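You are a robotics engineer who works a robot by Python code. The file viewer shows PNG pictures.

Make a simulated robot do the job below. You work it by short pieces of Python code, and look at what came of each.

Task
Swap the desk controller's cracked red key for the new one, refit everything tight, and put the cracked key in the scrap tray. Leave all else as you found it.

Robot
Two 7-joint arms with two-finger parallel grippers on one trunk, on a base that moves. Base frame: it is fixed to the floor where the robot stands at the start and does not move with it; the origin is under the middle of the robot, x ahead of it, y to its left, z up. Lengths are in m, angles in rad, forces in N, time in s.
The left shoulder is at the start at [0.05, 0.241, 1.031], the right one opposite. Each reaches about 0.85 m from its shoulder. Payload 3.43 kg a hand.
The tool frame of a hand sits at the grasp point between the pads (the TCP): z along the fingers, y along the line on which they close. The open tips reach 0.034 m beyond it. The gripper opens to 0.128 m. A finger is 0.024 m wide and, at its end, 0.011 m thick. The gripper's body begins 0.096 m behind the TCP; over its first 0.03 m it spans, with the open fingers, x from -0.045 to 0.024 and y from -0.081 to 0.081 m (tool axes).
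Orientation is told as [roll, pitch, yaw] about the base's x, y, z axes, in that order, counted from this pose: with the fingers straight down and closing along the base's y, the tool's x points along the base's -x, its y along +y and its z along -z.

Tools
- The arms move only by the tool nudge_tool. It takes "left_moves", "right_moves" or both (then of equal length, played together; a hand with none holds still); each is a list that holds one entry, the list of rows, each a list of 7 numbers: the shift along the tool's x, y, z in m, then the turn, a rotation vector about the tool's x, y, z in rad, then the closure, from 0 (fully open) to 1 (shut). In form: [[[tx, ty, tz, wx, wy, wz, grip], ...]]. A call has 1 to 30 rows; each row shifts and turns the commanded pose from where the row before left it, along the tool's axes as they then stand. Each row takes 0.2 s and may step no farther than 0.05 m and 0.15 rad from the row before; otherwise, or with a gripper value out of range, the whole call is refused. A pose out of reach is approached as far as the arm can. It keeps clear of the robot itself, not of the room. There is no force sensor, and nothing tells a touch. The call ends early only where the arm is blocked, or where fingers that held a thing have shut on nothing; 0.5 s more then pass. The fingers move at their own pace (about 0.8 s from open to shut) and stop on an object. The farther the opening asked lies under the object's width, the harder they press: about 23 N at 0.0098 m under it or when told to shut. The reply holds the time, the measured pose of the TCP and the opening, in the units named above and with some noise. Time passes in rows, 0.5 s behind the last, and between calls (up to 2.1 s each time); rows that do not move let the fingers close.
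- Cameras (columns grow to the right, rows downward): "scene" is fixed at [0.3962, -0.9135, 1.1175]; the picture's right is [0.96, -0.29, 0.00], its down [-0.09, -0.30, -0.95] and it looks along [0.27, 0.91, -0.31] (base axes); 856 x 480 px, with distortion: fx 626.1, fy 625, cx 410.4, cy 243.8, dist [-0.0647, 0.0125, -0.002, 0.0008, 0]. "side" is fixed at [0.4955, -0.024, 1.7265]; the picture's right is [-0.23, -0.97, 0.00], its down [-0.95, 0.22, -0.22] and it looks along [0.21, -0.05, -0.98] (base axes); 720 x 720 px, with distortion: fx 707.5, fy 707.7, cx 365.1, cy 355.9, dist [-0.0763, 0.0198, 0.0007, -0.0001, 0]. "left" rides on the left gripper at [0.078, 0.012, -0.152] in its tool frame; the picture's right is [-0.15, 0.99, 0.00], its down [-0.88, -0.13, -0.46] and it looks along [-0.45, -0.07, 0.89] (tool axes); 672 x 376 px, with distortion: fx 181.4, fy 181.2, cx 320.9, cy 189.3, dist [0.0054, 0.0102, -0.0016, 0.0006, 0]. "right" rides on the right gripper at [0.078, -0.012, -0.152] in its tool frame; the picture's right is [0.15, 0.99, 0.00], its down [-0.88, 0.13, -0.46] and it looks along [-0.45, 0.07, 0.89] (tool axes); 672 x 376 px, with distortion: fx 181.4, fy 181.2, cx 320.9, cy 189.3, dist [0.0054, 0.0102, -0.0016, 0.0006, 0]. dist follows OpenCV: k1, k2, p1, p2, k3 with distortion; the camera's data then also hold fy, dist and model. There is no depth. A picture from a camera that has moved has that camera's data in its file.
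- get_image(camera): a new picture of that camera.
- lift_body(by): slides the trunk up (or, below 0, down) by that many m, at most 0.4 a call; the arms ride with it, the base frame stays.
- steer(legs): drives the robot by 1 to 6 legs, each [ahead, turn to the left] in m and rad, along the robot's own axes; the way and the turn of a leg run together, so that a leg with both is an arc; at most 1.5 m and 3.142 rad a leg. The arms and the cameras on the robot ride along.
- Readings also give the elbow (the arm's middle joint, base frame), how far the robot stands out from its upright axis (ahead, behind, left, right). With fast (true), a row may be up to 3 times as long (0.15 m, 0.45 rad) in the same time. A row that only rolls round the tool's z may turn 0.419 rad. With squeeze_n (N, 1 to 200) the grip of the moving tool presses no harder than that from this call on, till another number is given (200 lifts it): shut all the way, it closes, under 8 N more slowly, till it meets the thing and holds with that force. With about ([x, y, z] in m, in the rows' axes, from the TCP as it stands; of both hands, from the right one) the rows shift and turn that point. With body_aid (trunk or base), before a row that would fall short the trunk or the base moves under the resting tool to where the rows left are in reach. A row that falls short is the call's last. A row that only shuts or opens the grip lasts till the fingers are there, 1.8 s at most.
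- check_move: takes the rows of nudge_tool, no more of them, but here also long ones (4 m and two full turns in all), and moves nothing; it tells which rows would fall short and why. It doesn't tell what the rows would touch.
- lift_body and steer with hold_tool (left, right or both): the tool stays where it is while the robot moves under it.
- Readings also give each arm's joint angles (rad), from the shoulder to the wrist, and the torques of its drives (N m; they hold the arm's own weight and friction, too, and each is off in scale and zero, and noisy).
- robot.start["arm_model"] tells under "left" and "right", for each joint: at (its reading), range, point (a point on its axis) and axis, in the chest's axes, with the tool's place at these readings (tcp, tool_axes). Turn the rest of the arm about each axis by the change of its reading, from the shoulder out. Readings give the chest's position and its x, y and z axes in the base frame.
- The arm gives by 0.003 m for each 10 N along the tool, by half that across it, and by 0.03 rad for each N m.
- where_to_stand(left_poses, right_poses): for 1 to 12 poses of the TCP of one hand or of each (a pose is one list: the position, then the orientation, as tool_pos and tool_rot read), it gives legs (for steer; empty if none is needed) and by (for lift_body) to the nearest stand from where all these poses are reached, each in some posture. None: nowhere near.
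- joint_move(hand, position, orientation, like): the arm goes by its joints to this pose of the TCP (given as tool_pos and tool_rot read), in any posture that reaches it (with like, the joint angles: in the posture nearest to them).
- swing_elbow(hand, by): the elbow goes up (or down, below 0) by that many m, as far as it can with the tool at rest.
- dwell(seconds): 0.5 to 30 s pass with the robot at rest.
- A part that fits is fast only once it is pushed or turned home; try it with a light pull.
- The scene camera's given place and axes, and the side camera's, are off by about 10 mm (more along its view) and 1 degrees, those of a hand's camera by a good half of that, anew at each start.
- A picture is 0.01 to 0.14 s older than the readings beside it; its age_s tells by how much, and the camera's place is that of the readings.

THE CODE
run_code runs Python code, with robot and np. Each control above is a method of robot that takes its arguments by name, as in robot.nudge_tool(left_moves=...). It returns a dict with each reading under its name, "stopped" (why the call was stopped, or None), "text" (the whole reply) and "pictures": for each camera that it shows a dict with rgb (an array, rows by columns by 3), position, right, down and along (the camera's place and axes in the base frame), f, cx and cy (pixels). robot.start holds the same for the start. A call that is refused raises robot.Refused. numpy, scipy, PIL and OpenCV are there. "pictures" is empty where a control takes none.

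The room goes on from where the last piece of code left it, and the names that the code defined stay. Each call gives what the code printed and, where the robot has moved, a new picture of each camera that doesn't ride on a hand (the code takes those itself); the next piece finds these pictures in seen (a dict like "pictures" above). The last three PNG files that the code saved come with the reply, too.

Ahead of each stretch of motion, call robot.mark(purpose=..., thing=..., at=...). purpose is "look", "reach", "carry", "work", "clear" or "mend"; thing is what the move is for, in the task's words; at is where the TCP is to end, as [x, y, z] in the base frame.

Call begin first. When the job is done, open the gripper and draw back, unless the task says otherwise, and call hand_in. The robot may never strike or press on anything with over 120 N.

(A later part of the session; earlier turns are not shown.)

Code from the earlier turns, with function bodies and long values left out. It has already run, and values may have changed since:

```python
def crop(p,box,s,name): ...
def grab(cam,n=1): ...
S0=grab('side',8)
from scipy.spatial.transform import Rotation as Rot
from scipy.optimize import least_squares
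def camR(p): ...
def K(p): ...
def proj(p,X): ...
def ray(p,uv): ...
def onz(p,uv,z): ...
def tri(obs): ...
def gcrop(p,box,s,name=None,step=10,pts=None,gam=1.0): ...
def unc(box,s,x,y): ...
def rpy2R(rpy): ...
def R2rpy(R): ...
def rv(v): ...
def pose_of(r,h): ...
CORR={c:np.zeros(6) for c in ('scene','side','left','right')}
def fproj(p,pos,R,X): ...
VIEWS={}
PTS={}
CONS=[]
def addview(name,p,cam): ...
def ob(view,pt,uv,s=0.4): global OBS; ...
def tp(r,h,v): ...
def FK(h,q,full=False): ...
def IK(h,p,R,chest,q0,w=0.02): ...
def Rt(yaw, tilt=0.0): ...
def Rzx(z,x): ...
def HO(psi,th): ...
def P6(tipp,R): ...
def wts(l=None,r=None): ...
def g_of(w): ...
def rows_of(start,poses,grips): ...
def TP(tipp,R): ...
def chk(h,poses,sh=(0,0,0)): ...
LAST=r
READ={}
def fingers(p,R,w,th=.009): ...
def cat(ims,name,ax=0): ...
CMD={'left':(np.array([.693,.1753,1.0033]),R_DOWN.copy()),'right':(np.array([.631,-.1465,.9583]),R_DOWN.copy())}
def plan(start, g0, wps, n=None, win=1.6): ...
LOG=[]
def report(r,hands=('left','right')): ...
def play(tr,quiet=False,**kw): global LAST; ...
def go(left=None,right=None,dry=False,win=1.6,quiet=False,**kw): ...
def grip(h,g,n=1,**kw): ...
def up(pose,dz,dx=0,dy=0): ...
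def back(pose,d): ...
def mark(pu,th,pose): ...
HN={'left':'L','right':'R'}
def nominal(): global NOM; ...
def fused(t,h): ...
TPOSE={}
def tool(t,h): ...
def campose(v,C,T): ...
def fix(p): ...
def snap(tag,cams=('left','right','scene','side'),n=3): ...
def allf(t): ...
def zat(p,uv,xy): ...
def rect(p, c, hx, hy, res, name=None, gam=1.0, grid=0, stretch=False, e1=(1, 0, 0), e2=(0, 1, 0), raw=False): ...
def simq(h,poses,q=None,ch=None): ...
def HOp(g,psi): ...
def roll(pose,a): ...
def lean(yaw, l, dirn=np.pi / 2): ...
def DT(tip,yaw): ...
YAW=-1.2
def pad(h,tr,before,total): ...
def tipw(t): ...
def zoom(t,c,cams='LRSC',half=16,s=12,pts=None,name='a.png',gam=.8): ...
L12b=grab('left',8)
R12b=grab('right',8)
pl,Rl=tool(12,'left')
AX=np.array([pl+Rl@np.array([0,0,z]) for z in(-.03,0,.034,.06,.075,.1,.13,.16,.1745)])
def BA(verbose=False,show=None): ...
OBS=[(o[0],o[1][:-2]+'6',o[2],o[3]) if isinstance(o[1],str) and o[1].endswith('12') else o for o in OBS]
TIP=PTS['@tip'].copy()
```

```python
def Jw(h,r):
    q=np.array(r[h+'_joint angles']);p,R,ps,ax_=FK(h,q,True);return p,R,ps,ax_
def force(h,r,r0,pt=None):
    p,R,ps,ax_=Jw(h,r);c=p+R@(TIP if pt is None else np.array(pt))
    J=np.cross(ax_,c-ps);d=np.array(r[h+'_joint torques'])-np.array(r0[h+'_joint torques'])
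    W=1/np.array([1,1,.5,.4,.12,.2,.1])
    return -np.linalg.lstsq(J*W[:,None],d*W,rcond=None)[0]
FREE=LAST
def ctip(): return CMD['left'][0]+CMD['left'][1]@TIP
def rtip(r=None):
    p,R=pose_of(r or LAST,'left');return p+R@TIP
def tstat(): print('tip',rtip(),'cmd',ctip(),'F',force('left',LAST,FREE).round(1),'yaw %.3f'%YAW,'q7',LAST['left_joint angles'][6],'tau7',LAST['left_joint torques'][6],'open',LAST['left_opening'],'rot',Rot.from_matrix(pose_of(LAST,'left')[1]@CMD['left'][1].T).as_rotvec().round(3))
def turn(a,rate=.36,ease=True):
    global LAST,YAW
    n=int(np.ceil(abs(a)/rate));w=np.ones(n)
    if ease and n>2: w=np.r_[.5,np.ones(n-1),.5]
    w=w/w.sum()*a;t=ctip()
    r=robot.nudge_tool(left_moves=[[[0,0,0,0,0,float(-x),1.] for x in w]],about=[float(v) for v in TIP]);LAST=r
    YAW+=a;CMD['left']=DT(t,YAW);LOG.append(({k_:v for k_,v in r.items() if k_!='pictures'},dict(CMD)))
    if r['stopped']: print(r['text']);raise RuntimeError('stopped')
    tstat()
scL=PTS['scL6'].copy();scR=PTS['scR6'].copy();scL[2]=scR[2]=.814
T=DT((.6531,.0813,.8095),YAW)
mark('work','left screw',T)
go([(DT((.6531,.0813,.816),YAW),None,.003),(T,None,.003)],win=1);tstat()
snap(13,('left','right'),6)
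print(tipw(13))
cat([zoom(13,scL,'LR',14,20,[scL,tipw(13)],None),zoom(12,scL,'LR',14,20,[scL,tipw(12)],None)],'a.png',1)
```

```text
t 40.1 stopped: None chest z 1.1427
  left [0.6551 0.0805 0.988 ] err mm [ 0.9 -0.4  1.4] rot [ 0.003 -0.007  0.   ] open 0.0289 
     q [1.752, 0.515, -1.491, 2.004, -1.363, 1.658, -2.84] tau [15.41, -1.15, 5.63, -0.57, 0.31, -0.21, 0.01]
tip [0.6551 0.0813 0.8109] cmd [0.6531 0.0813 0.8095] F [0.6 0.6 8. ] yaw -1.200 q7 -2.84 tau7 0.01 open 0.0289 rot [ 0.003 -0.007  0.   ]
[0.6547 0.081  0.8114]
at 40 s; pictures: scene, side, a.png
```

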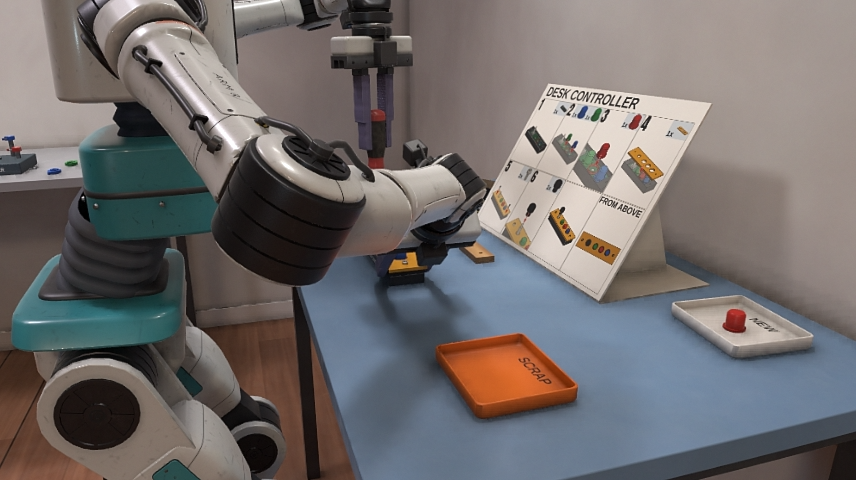

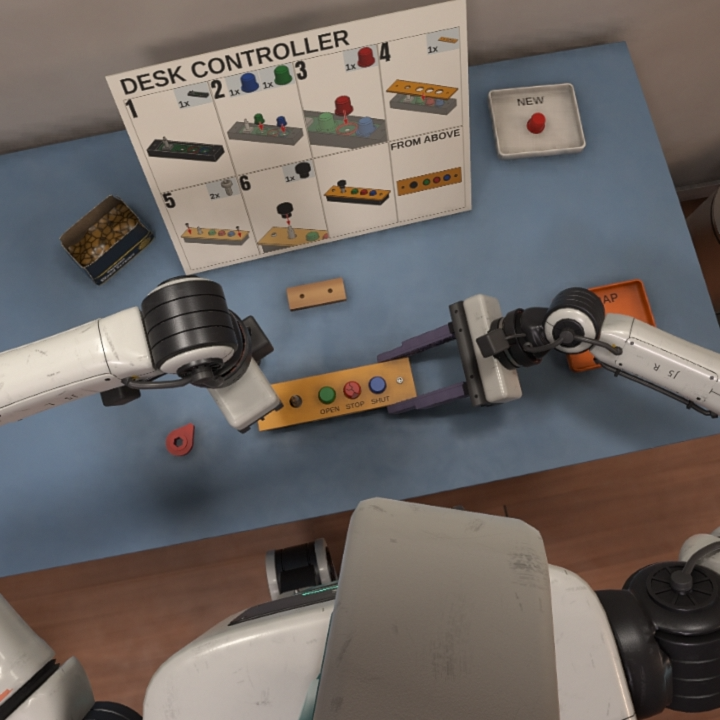

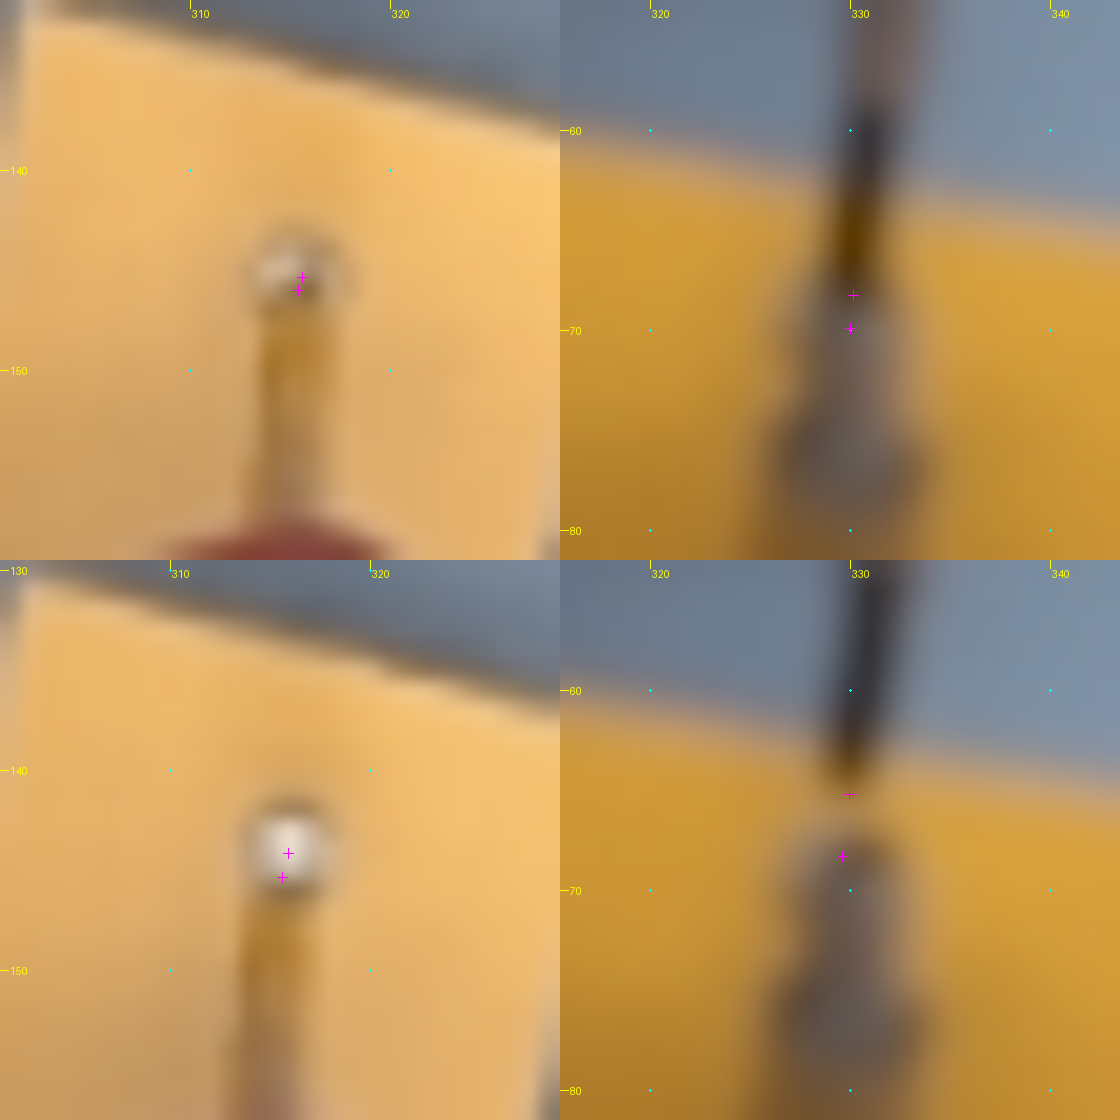

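```python
turn(1.57,.3)
snap(14,('left','right'),6)
print(tipw(14));report(LAST)
cat([zoom(14,scL,'LR',14,20,[scL,tipw(14)],None),zoom(13,scL,'LR',14,20,[scL,tipw(13)],None)],'a.png',1)
cat([gcrop(v,(280,125,350,225),10,None,10) for v in (L13,L14)],'b.png')
```

```text
tip [0.6562 0.0793 0.8112] cmd [0.6531 0.0813 0.8095] F [ 0.4 -0.2  5.3] yaw 0.370 q7 -1.299 tau7 0.01 open 0.0289 rot [-0.002  0.002  0.002]
[0.6547 0.0796 0.8106]
t 42.0 stopped: None chest z 1.1419
  left [0.6568 0.0807 0.9883] err mm [ 3.3 -1.7  1.7] rot [-0.002  0.002  0.002] open 0.0289 
     q [1.868, 0.52, -1.616, 1.997, -1.293, 1.56, -1.299] tau [15.72, -0.99, 6.25, -0.81, 0.17, 0.15, 0.01]
  right [ 0.6485 -0.1055  0.8207] err mm [ 1.8 -0.7 -0.4] rot [0.004 0.004 0.002] open 0.0579 
     q [0.604, 1.077, -1.035, 2.037, -1.361, 0.817, -1.009] tau [8.17, 4.2, 5.28, 2.22, 0.06, -0.64, 0.39]
at 42 s; pictures: scene, side, a.png, b.png
```

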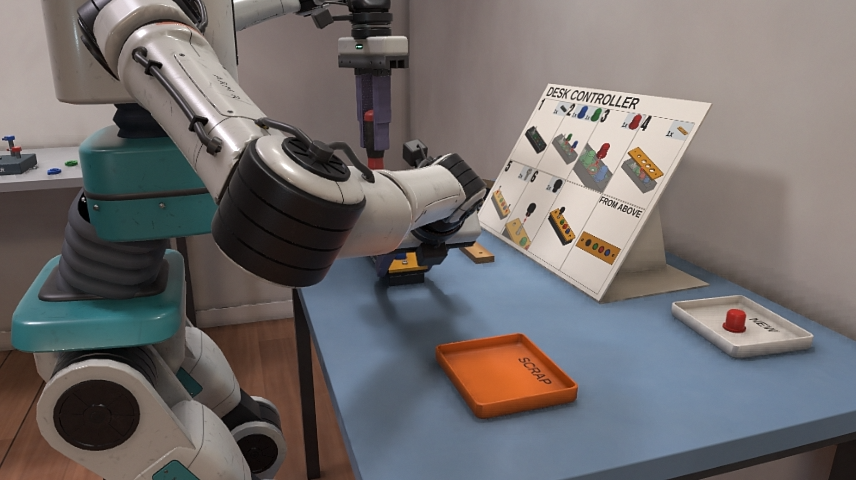

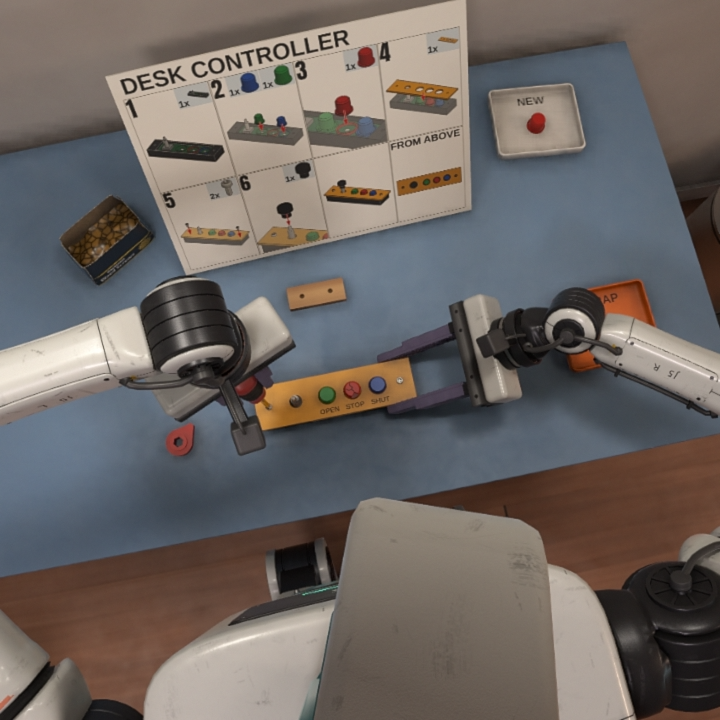

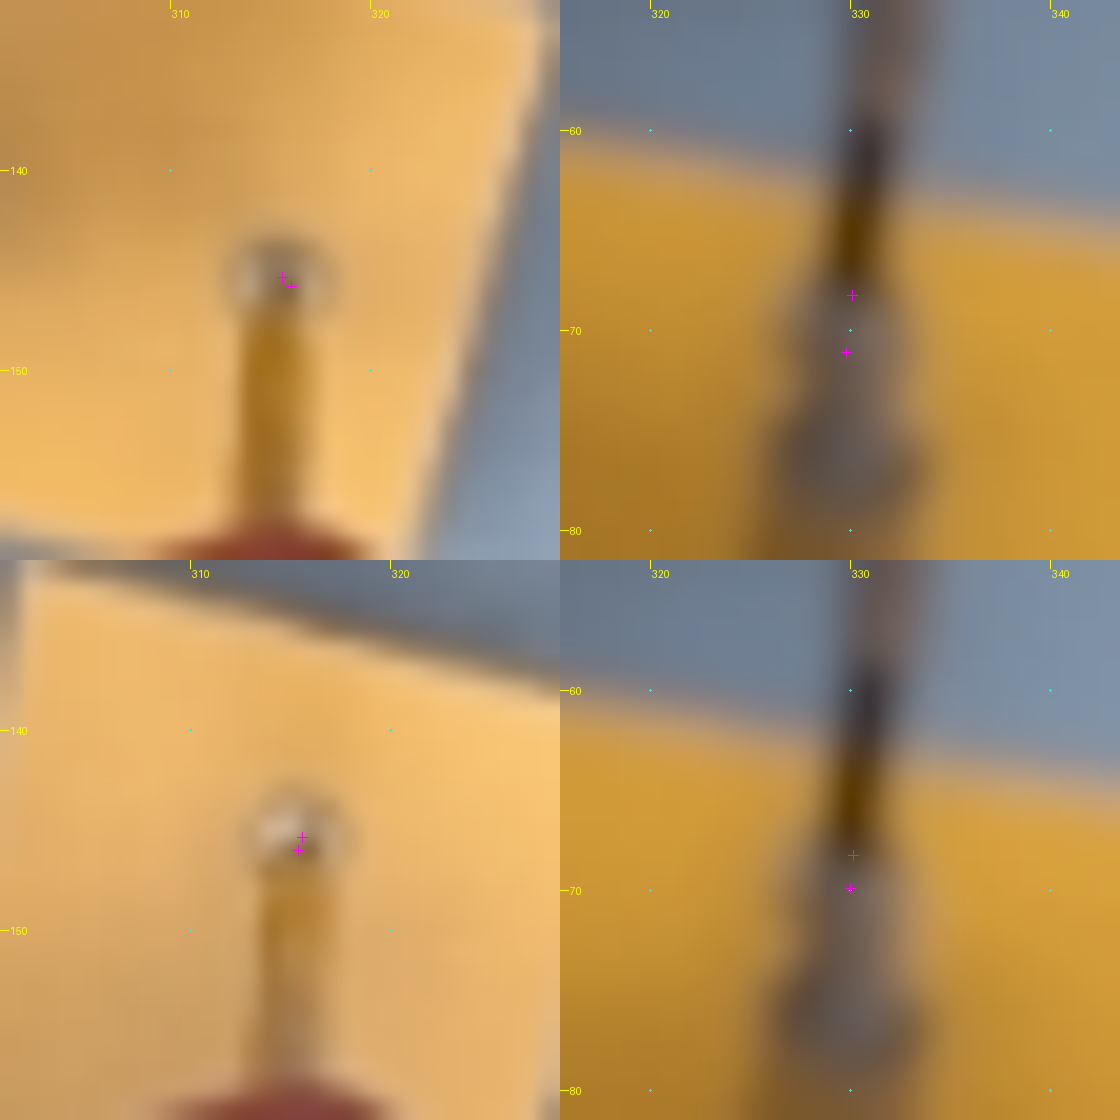

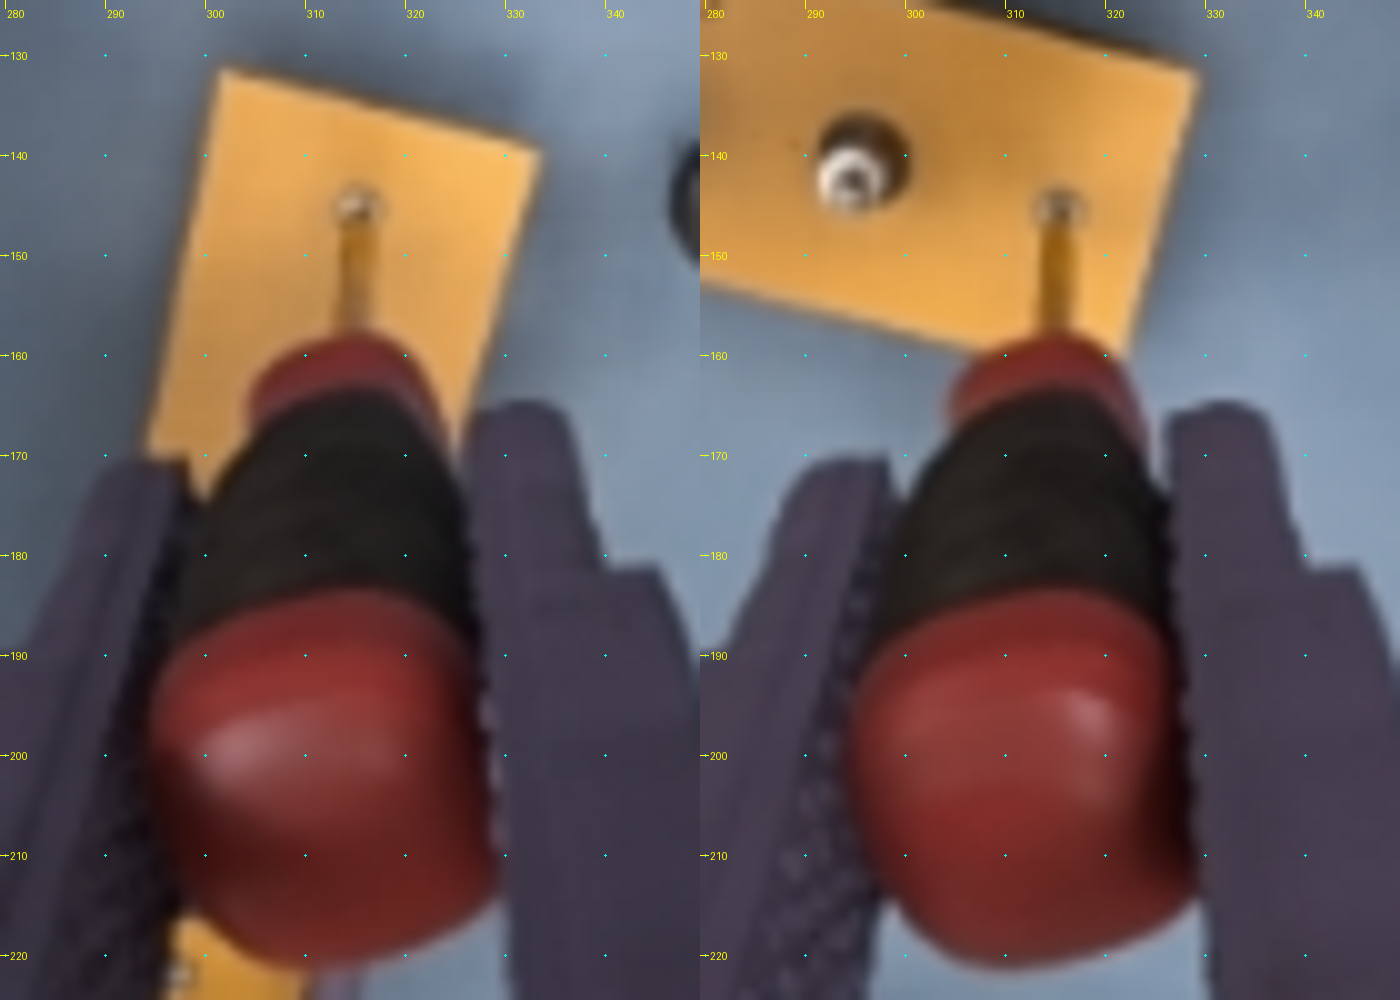

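```python
C13b=None
C14=grab('scene',4);addview('C14',C14,'scene')
print(robot.check_move(left_moves=[[[0,0,0,0,0,-.42,1]]*10])['text'])
turn(4.2,.38)
snap(15,('left','right','scene'),6)
print(tipw(15));report(LAST)
cat([zoom(15,scL,'LR',14,20,[scL,tipw(15)],None),zoom(14,scL,'LR',14,20,[scL,tipw(14)],None)],'a.png',1)
cat([gcrop(v,(350,95,405,175),9,None,10) for v in (C12,C14,C15)],'b.png')
```

```text
every row is in reach
tip [0.655  0.08   0.8112] cmd [0.6531 0.0813 0.8095] F [ 0.2 -0.6  5.7] yaw 4.570 q7 2.744 tau7 0.03 open 0.0289 rot [ 0.002 -0.001  0.008]
[0.6554 0.0808 0.8113]
t 44.9 stopped: None chest z 1.1429
  left [0.6556 0.0788 0.9883] err mm [ 1.7 -1.6  1.7] rot [ 0.002 -0.001  0.008] open 0.0289 
     q [2.29, 0.405, -2.077, 1.997, -1.011, 1.187, 2.744] tau [13.99, 0.29, 5.02, -1.89, 0.18, 0.33, 0.03]
  right [ 0.6487 -0.1055  0.8206] err mm [ 2.  -0.7 -0.5] rot [0.003 0.003 0.   ] open 0.0579 
     q [0.602, 1.077, -1.035, 2.033, -1.36, 0.815, -1.012] tau [7.45, 4.15, 5.61, 2.25, 0.55, -0.45, 0.19]
at 45 s; pictures: scene, side, a.png, b.png
```

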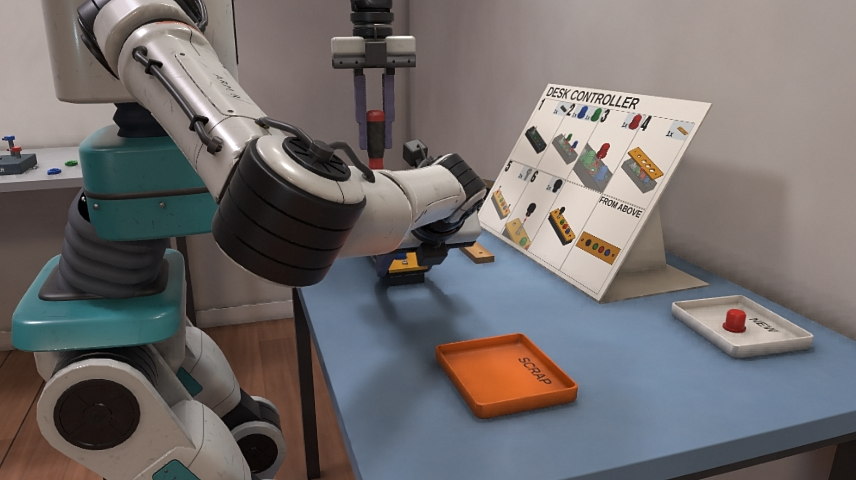

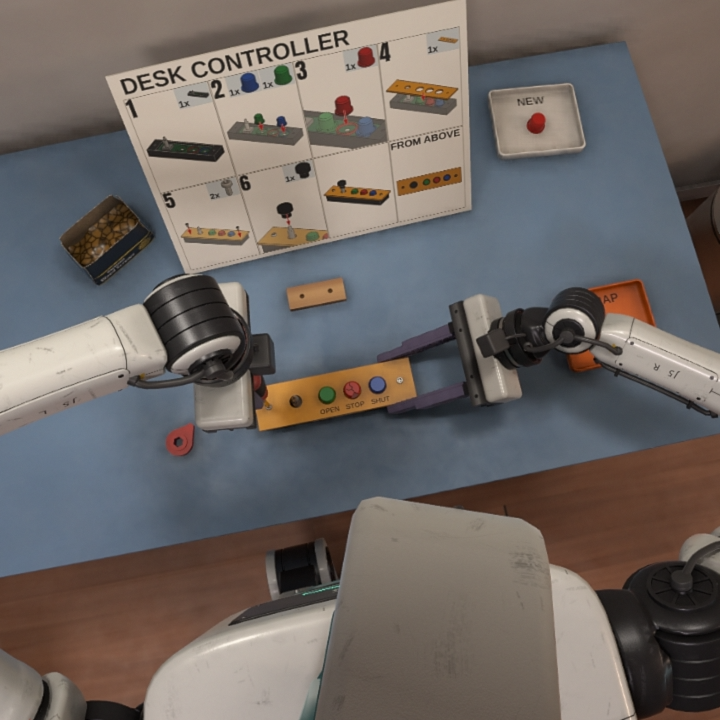

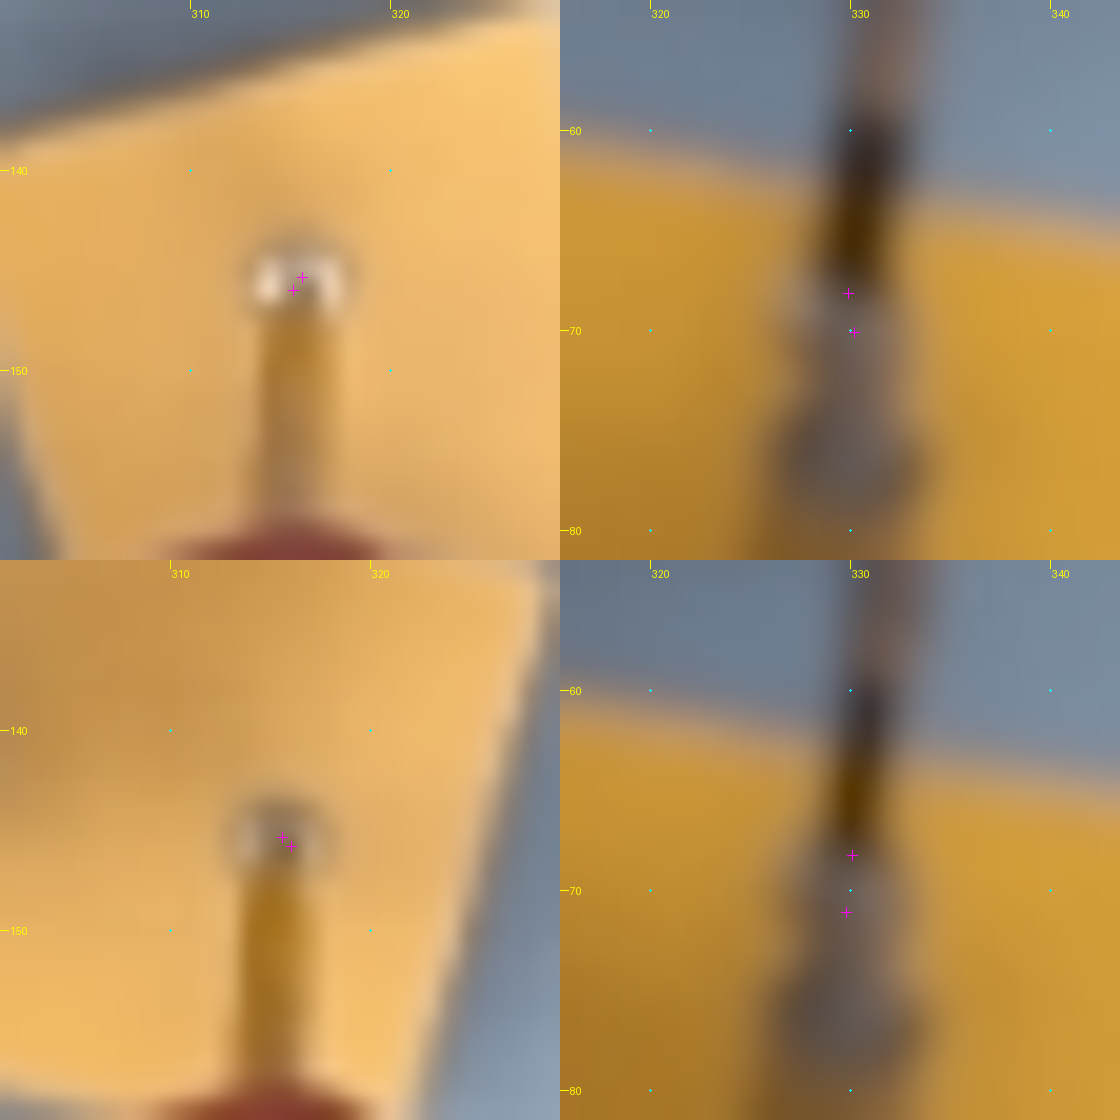

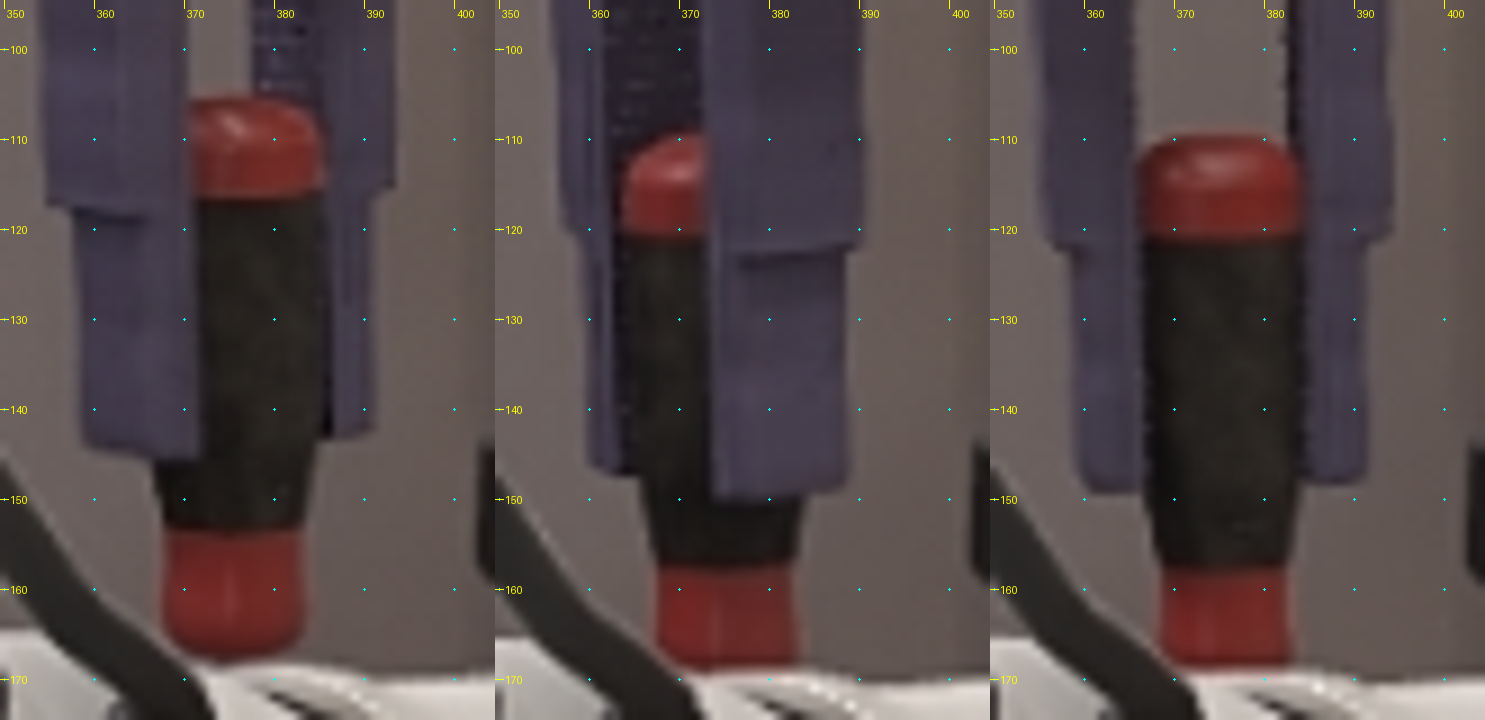

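```python
def edge_v(p,u0,u1,v0,v1):
    a=p['rgb'].astype(float)[v0:v1+1,u0:u1+1];s=(a[...,0]).mean(1);s=(s/255)**2.2
    lo=s[:2].mean();hi=s[-2:].mean();f=(s-lo)/(hi-lo);return v1+.5-f.sum()
for v,c in((C12,154),(C14,158),(C15,158)): print(edge_v(v,372,378,c-4,c+3),edge_v(v,371,372,c-41,c-34))
for v,c in((R12,54),(R13,59),(R14,59),(R15,59)):
    a=v['rgb'].astype(float)[c-6:c+5,326:337].sum(2);print(a.sum(1).round())
for t in ('12','13','14','15'):
    r_=READ[t];p,R=FK('left',r_['left_joint angles']);print(t,p+R@TIP+r_['chest position'],rtip(r_),tipw(t))
S15=grab('side',8);addview('S15',S15,'side')
cat([zoom(15,scL,'S',14,25,None,None),zoom(6,scL,'S',14,25,None,None)],'a.png')
cat([gcrop(v,(322,45,342,75),18,None,10) for v in (R12,R13,R14,R15)],'b.png')
cat([gcrop(S0,(90,322,115,342),20,None,10),gcrop(L2,(450,208,470,224),25,None,10),gcrop(R6,(300,205,316,225),20,None,10)],'c.png')
```

```text
154.22739995863148 116.15251107383664
158.2762617621206 120.44646402652786
158.39981266747384 120.69630486104916
[2395. 2507. 2631. 2770. 2900. 2961. 2927. 2902. 2959. 2998. 3002.]
[2995. 3090. 3140. 3178. 3207. 3204. 3119. 3053. 3075. 3207. 3359.]
[2914. 2976. 3006. 3029. 3082. 3124. 3100. 2997. 2963. 3059. 3195.]
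[2989. 3091. 3158. 3206. 3232. 3200. 3054. 2869. 2780. 2816. 2932.]
12 [0.6548 0.0791 0.8183] [0.6543 0.0802 0.8188] [0.6543 0.0794 0.8188]
13 [0.6556 0.0803 0.8115] [0.6551 0.0813 0.8109] [0.6547 0.081  0.8114]
14 [0.6559 0.0805 0.8115] [0.6562 0.0793 0.8112] [0.6547 0.0796 0.8106]
15 [0.6549 0.0803 0.8119] [0.655  0.08   0.8112] [0.6554 0.0808 0.8113]
at 45 s; pictures: a.png, b.png, c.png
```

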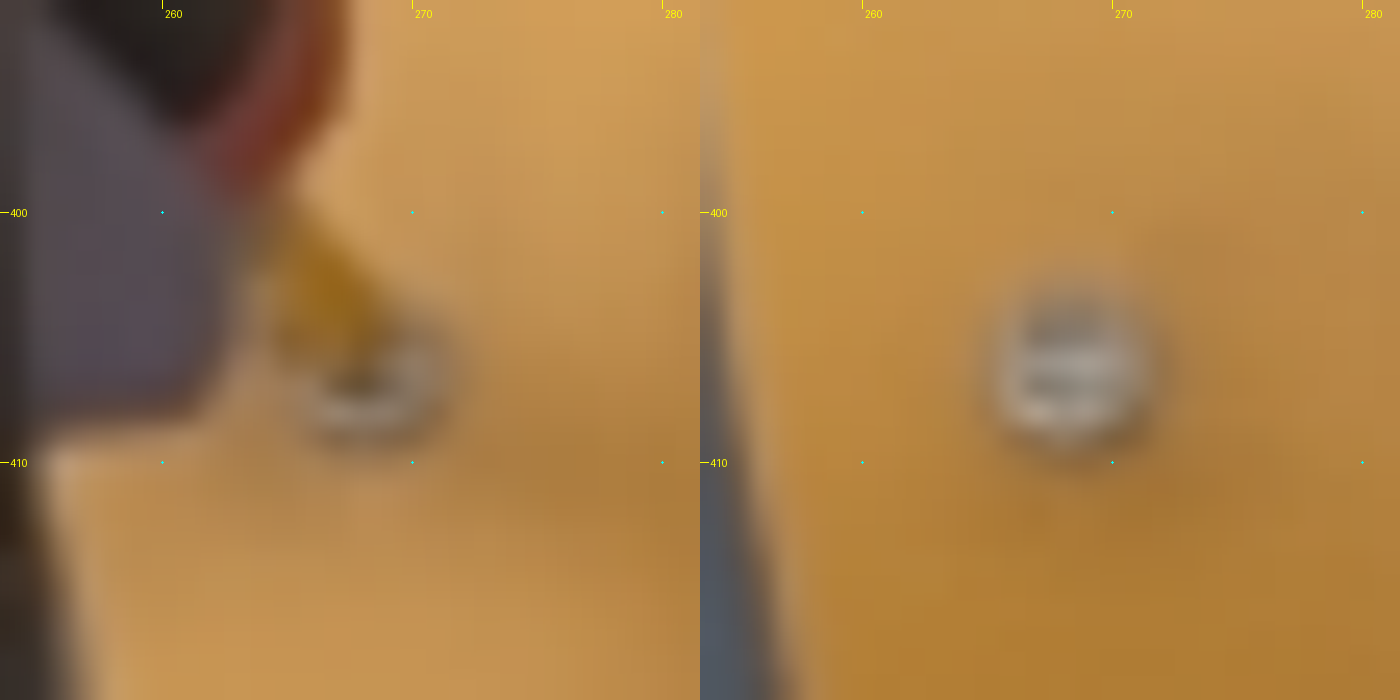

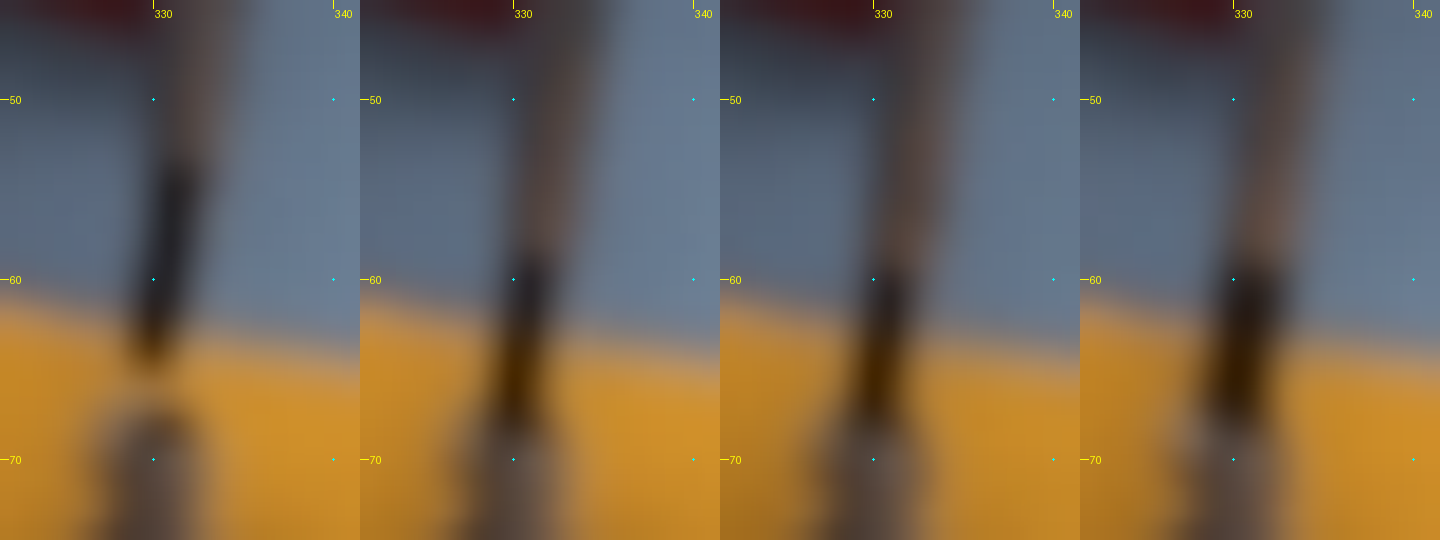

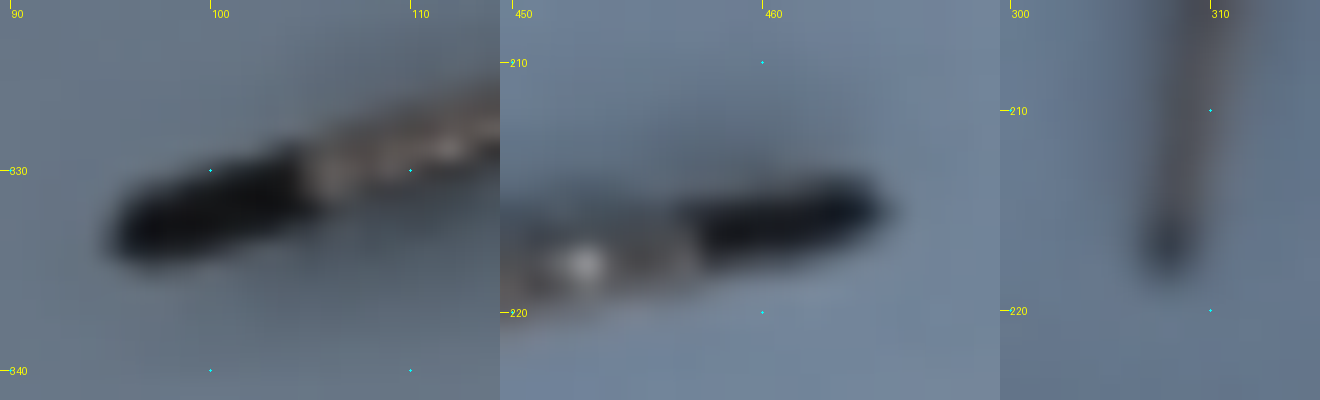

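```python
def drows(seq):
    """seq of (tip target or None, dyaw, rows); one call, turning about the tip"""
    global LAST,YAW
    rows=[];t=ctip();y=YAW
    for tg,a,n in seq:
        tg=t if tg is None else np.array(tg,float)
        w=np.ones(n)
        if n>3 and a: w[0]=w[-1]=.55
        w=w/w.sum()
        for x in w:
            d=Rt(y).T@((tg-t)*x)
            rows.append([float(d[0]),float(d[1]),float(d[2]),0.,0.,float(-a*x),1.]);y+=a*x
        t=tg
    r=robot.nudge_tool(left_moves=[rows],about=[float(v) for v in TIP]);LAST=r
    YAW=y;CMD['left']=DT(t,y);LOG.append(({k_:v for k_,v in r.items() if k_!='pictures'},dict(CMD)))
    if r['stopped']: print(r['text']);raise RuntimeError('stopped')
    tstat()
def nrow(a): return int(np.ceil(abs(a)/.41+.9))
def neck(t,u=375,c=None):
    v=VIEWS['C'+str(t)];f=fix(v);p,R=tool(t,'left');uv=proj(f,p+R@np.array([0,0,.051]))[0]
    a=v['rgb'].astype(float)[:,:,0];u=int(round(uv[0]));c0=int(round(uv[1]))
    c=c0-4+int(np.argmax(np.diff(a[c0-4:c0+6,u-2:u+3].mean(1))))+1
    return round(edge_v(v,u-3,u+3,c-4,c+3),2)
cx,cy=.6531,.0813
drows([((cx,cy,.8175),0,2),(None,-5.67,nrow(5.67))]);FREE=LAST
snap(16,n=6);print(tipw(16),neck(16),LAST['left_joint angles'])
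cat([zoom(16,scL,'LRS',14,18,[tipw(16)],None),zoom(12,scL,'LR',14,18,[tipw(12)],None)],'a.png',1)
```

```text
tip [0.6537 0.0812 0.8172] cmd [0.6531 0.0813 0.8175] F [ 0.1 -0.3 -0.3] yaw -1.100 q7 -2.745 tau7 0.12 open 0.0289 rot [-0.002  0.004  0.003]
[0.6526 0.0811 0.8172] 154.81 [1.752, 0.517, -1.473, 1.99, -1.344, 1.676, -2.745]
at 49 s; pictures: scene, side, a.png
```

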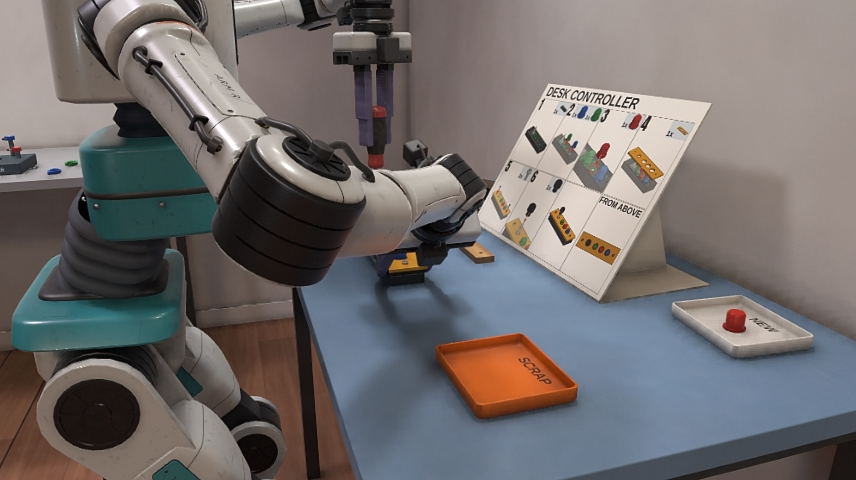

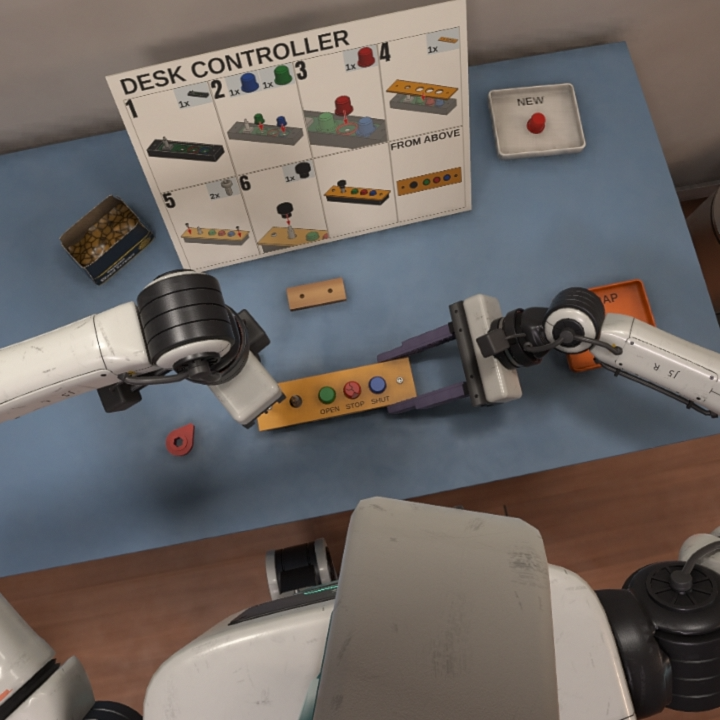

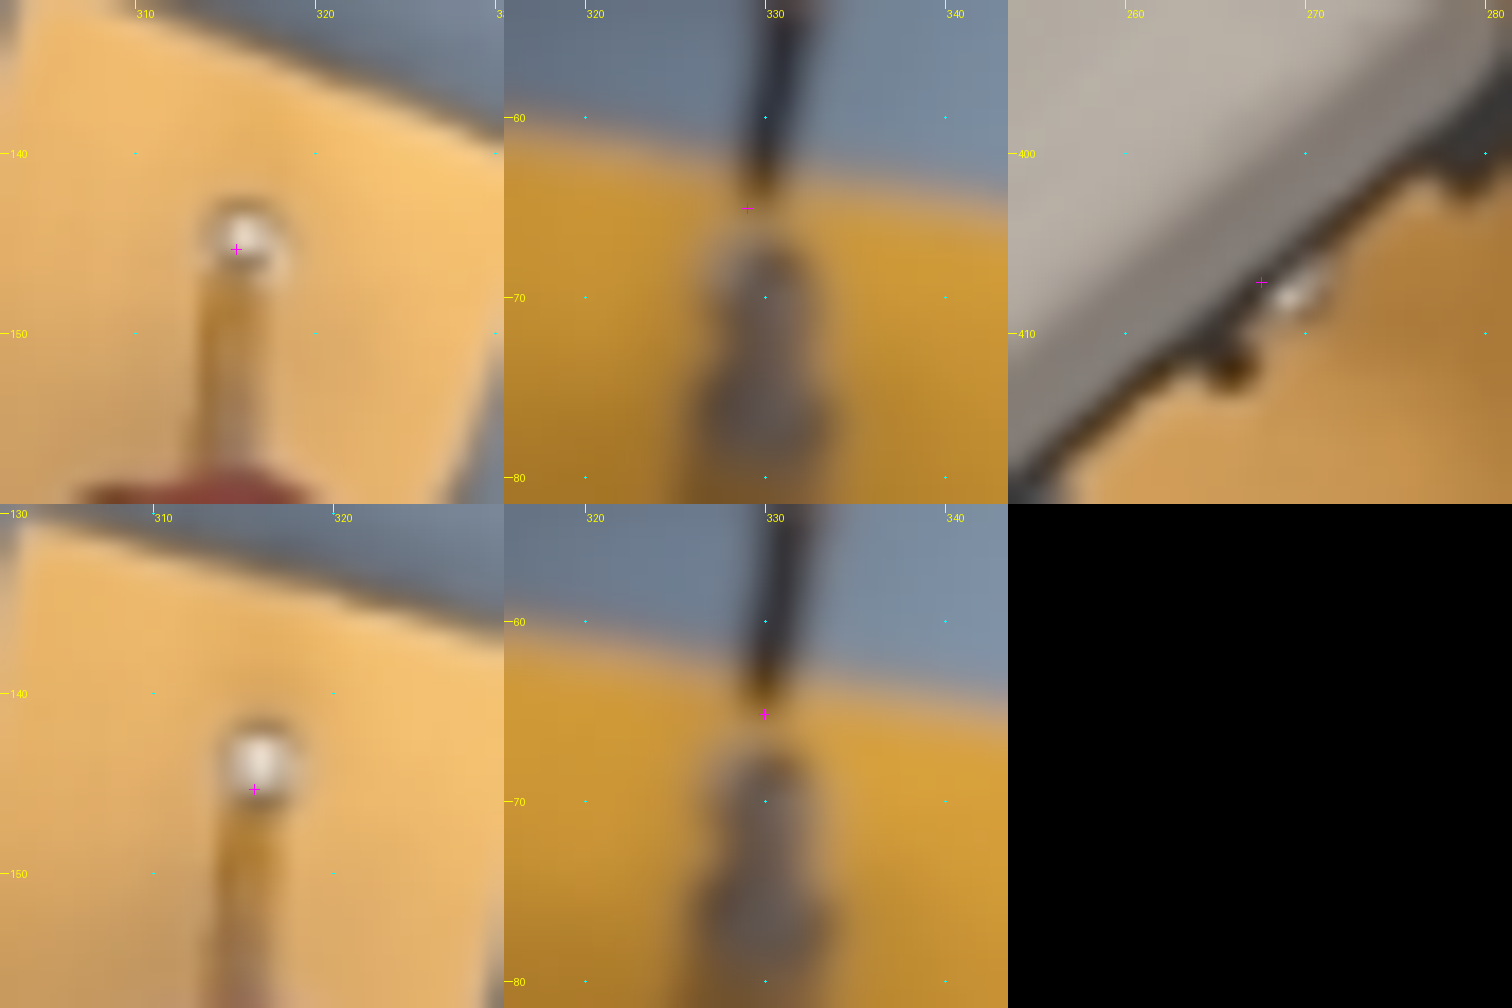

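```python
for v in (R5,R12,R16):
    a=v['rgb'].astype(float)[63:71,325:330];print((a[...,2]/a[...,0]).round(2).T.tolist()[2:4])
cx,cy=.6537,.0808
drows([((cx,cy,.8135),0,1),((cx,cy,.8078),0,2)])
snap(17,('scene','right'),4);print(neck(17))
drows([(None,1.571,5)])
snap(18,('scene','right'),4);print(neck(18))
drows([(None,3.142,9)])
snap(19,('scene','right','left'),4);print(neck(19))
cat([gcrop(v,(322,45,342,75),18,None,10) for v in (R17,R18,R19)],'b.png')
cat([gcrop(v,(350,95,405,175),9,None,10) for v in (C17,C18,C19)],'a.png')
```

```text
[[0.46, 0.32, 0.27, 0.31, 0.38, 0.44, 0.45, 0.4], [0.48, 0.35, 0.31, 0.38, 0.49, 0.58, 0.61, 0.56]]
[[0.52, 0.37, 0.29, 0.31, 0.38, 0.44, 0.46, 0.42], [0.53, 0.37, 0.33, 0.38, 0.46, 0.54, 0.58, 0.55]]
[[0.53, 0.37, 0.31, 0.35, 0.42, 0.48, 0.49, 0.43], [0.53, 0.39, 0.35, 0.42, 0.51, 0.6, 0.63, 0.57]]
tip [0.6542 0.0807 0.8122] cmd [0.6537 0.0808 0.8078] F [-0.4  1.2 13.7] yaw -1.100 q7 -2.738 tau7 0.05 open 0.0289 rot [0.005 0.001 0.002]
157.95
tip [0.6541 0.0811 0.8096] cmd [0.6537 0.0808 0.8078] F [ 0.2  0.8 11.1] yaw 0.471 q7 -1.183 tau7 -0.02 open 0.0289 rot [-0.002 -0.008  0.002]
158.11
tip [0.6537 0.0801 0.8119] cmd [0.6537 0.0808 0.8078] F [-0.5  1.5 11.9] yaw 3.613 q7 1.871 tau7 0.11 open 0.0289 rot [0.007 0.    0.   ]
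158.31
at 54 s; pictures: scene, side, b.png, a.png
```

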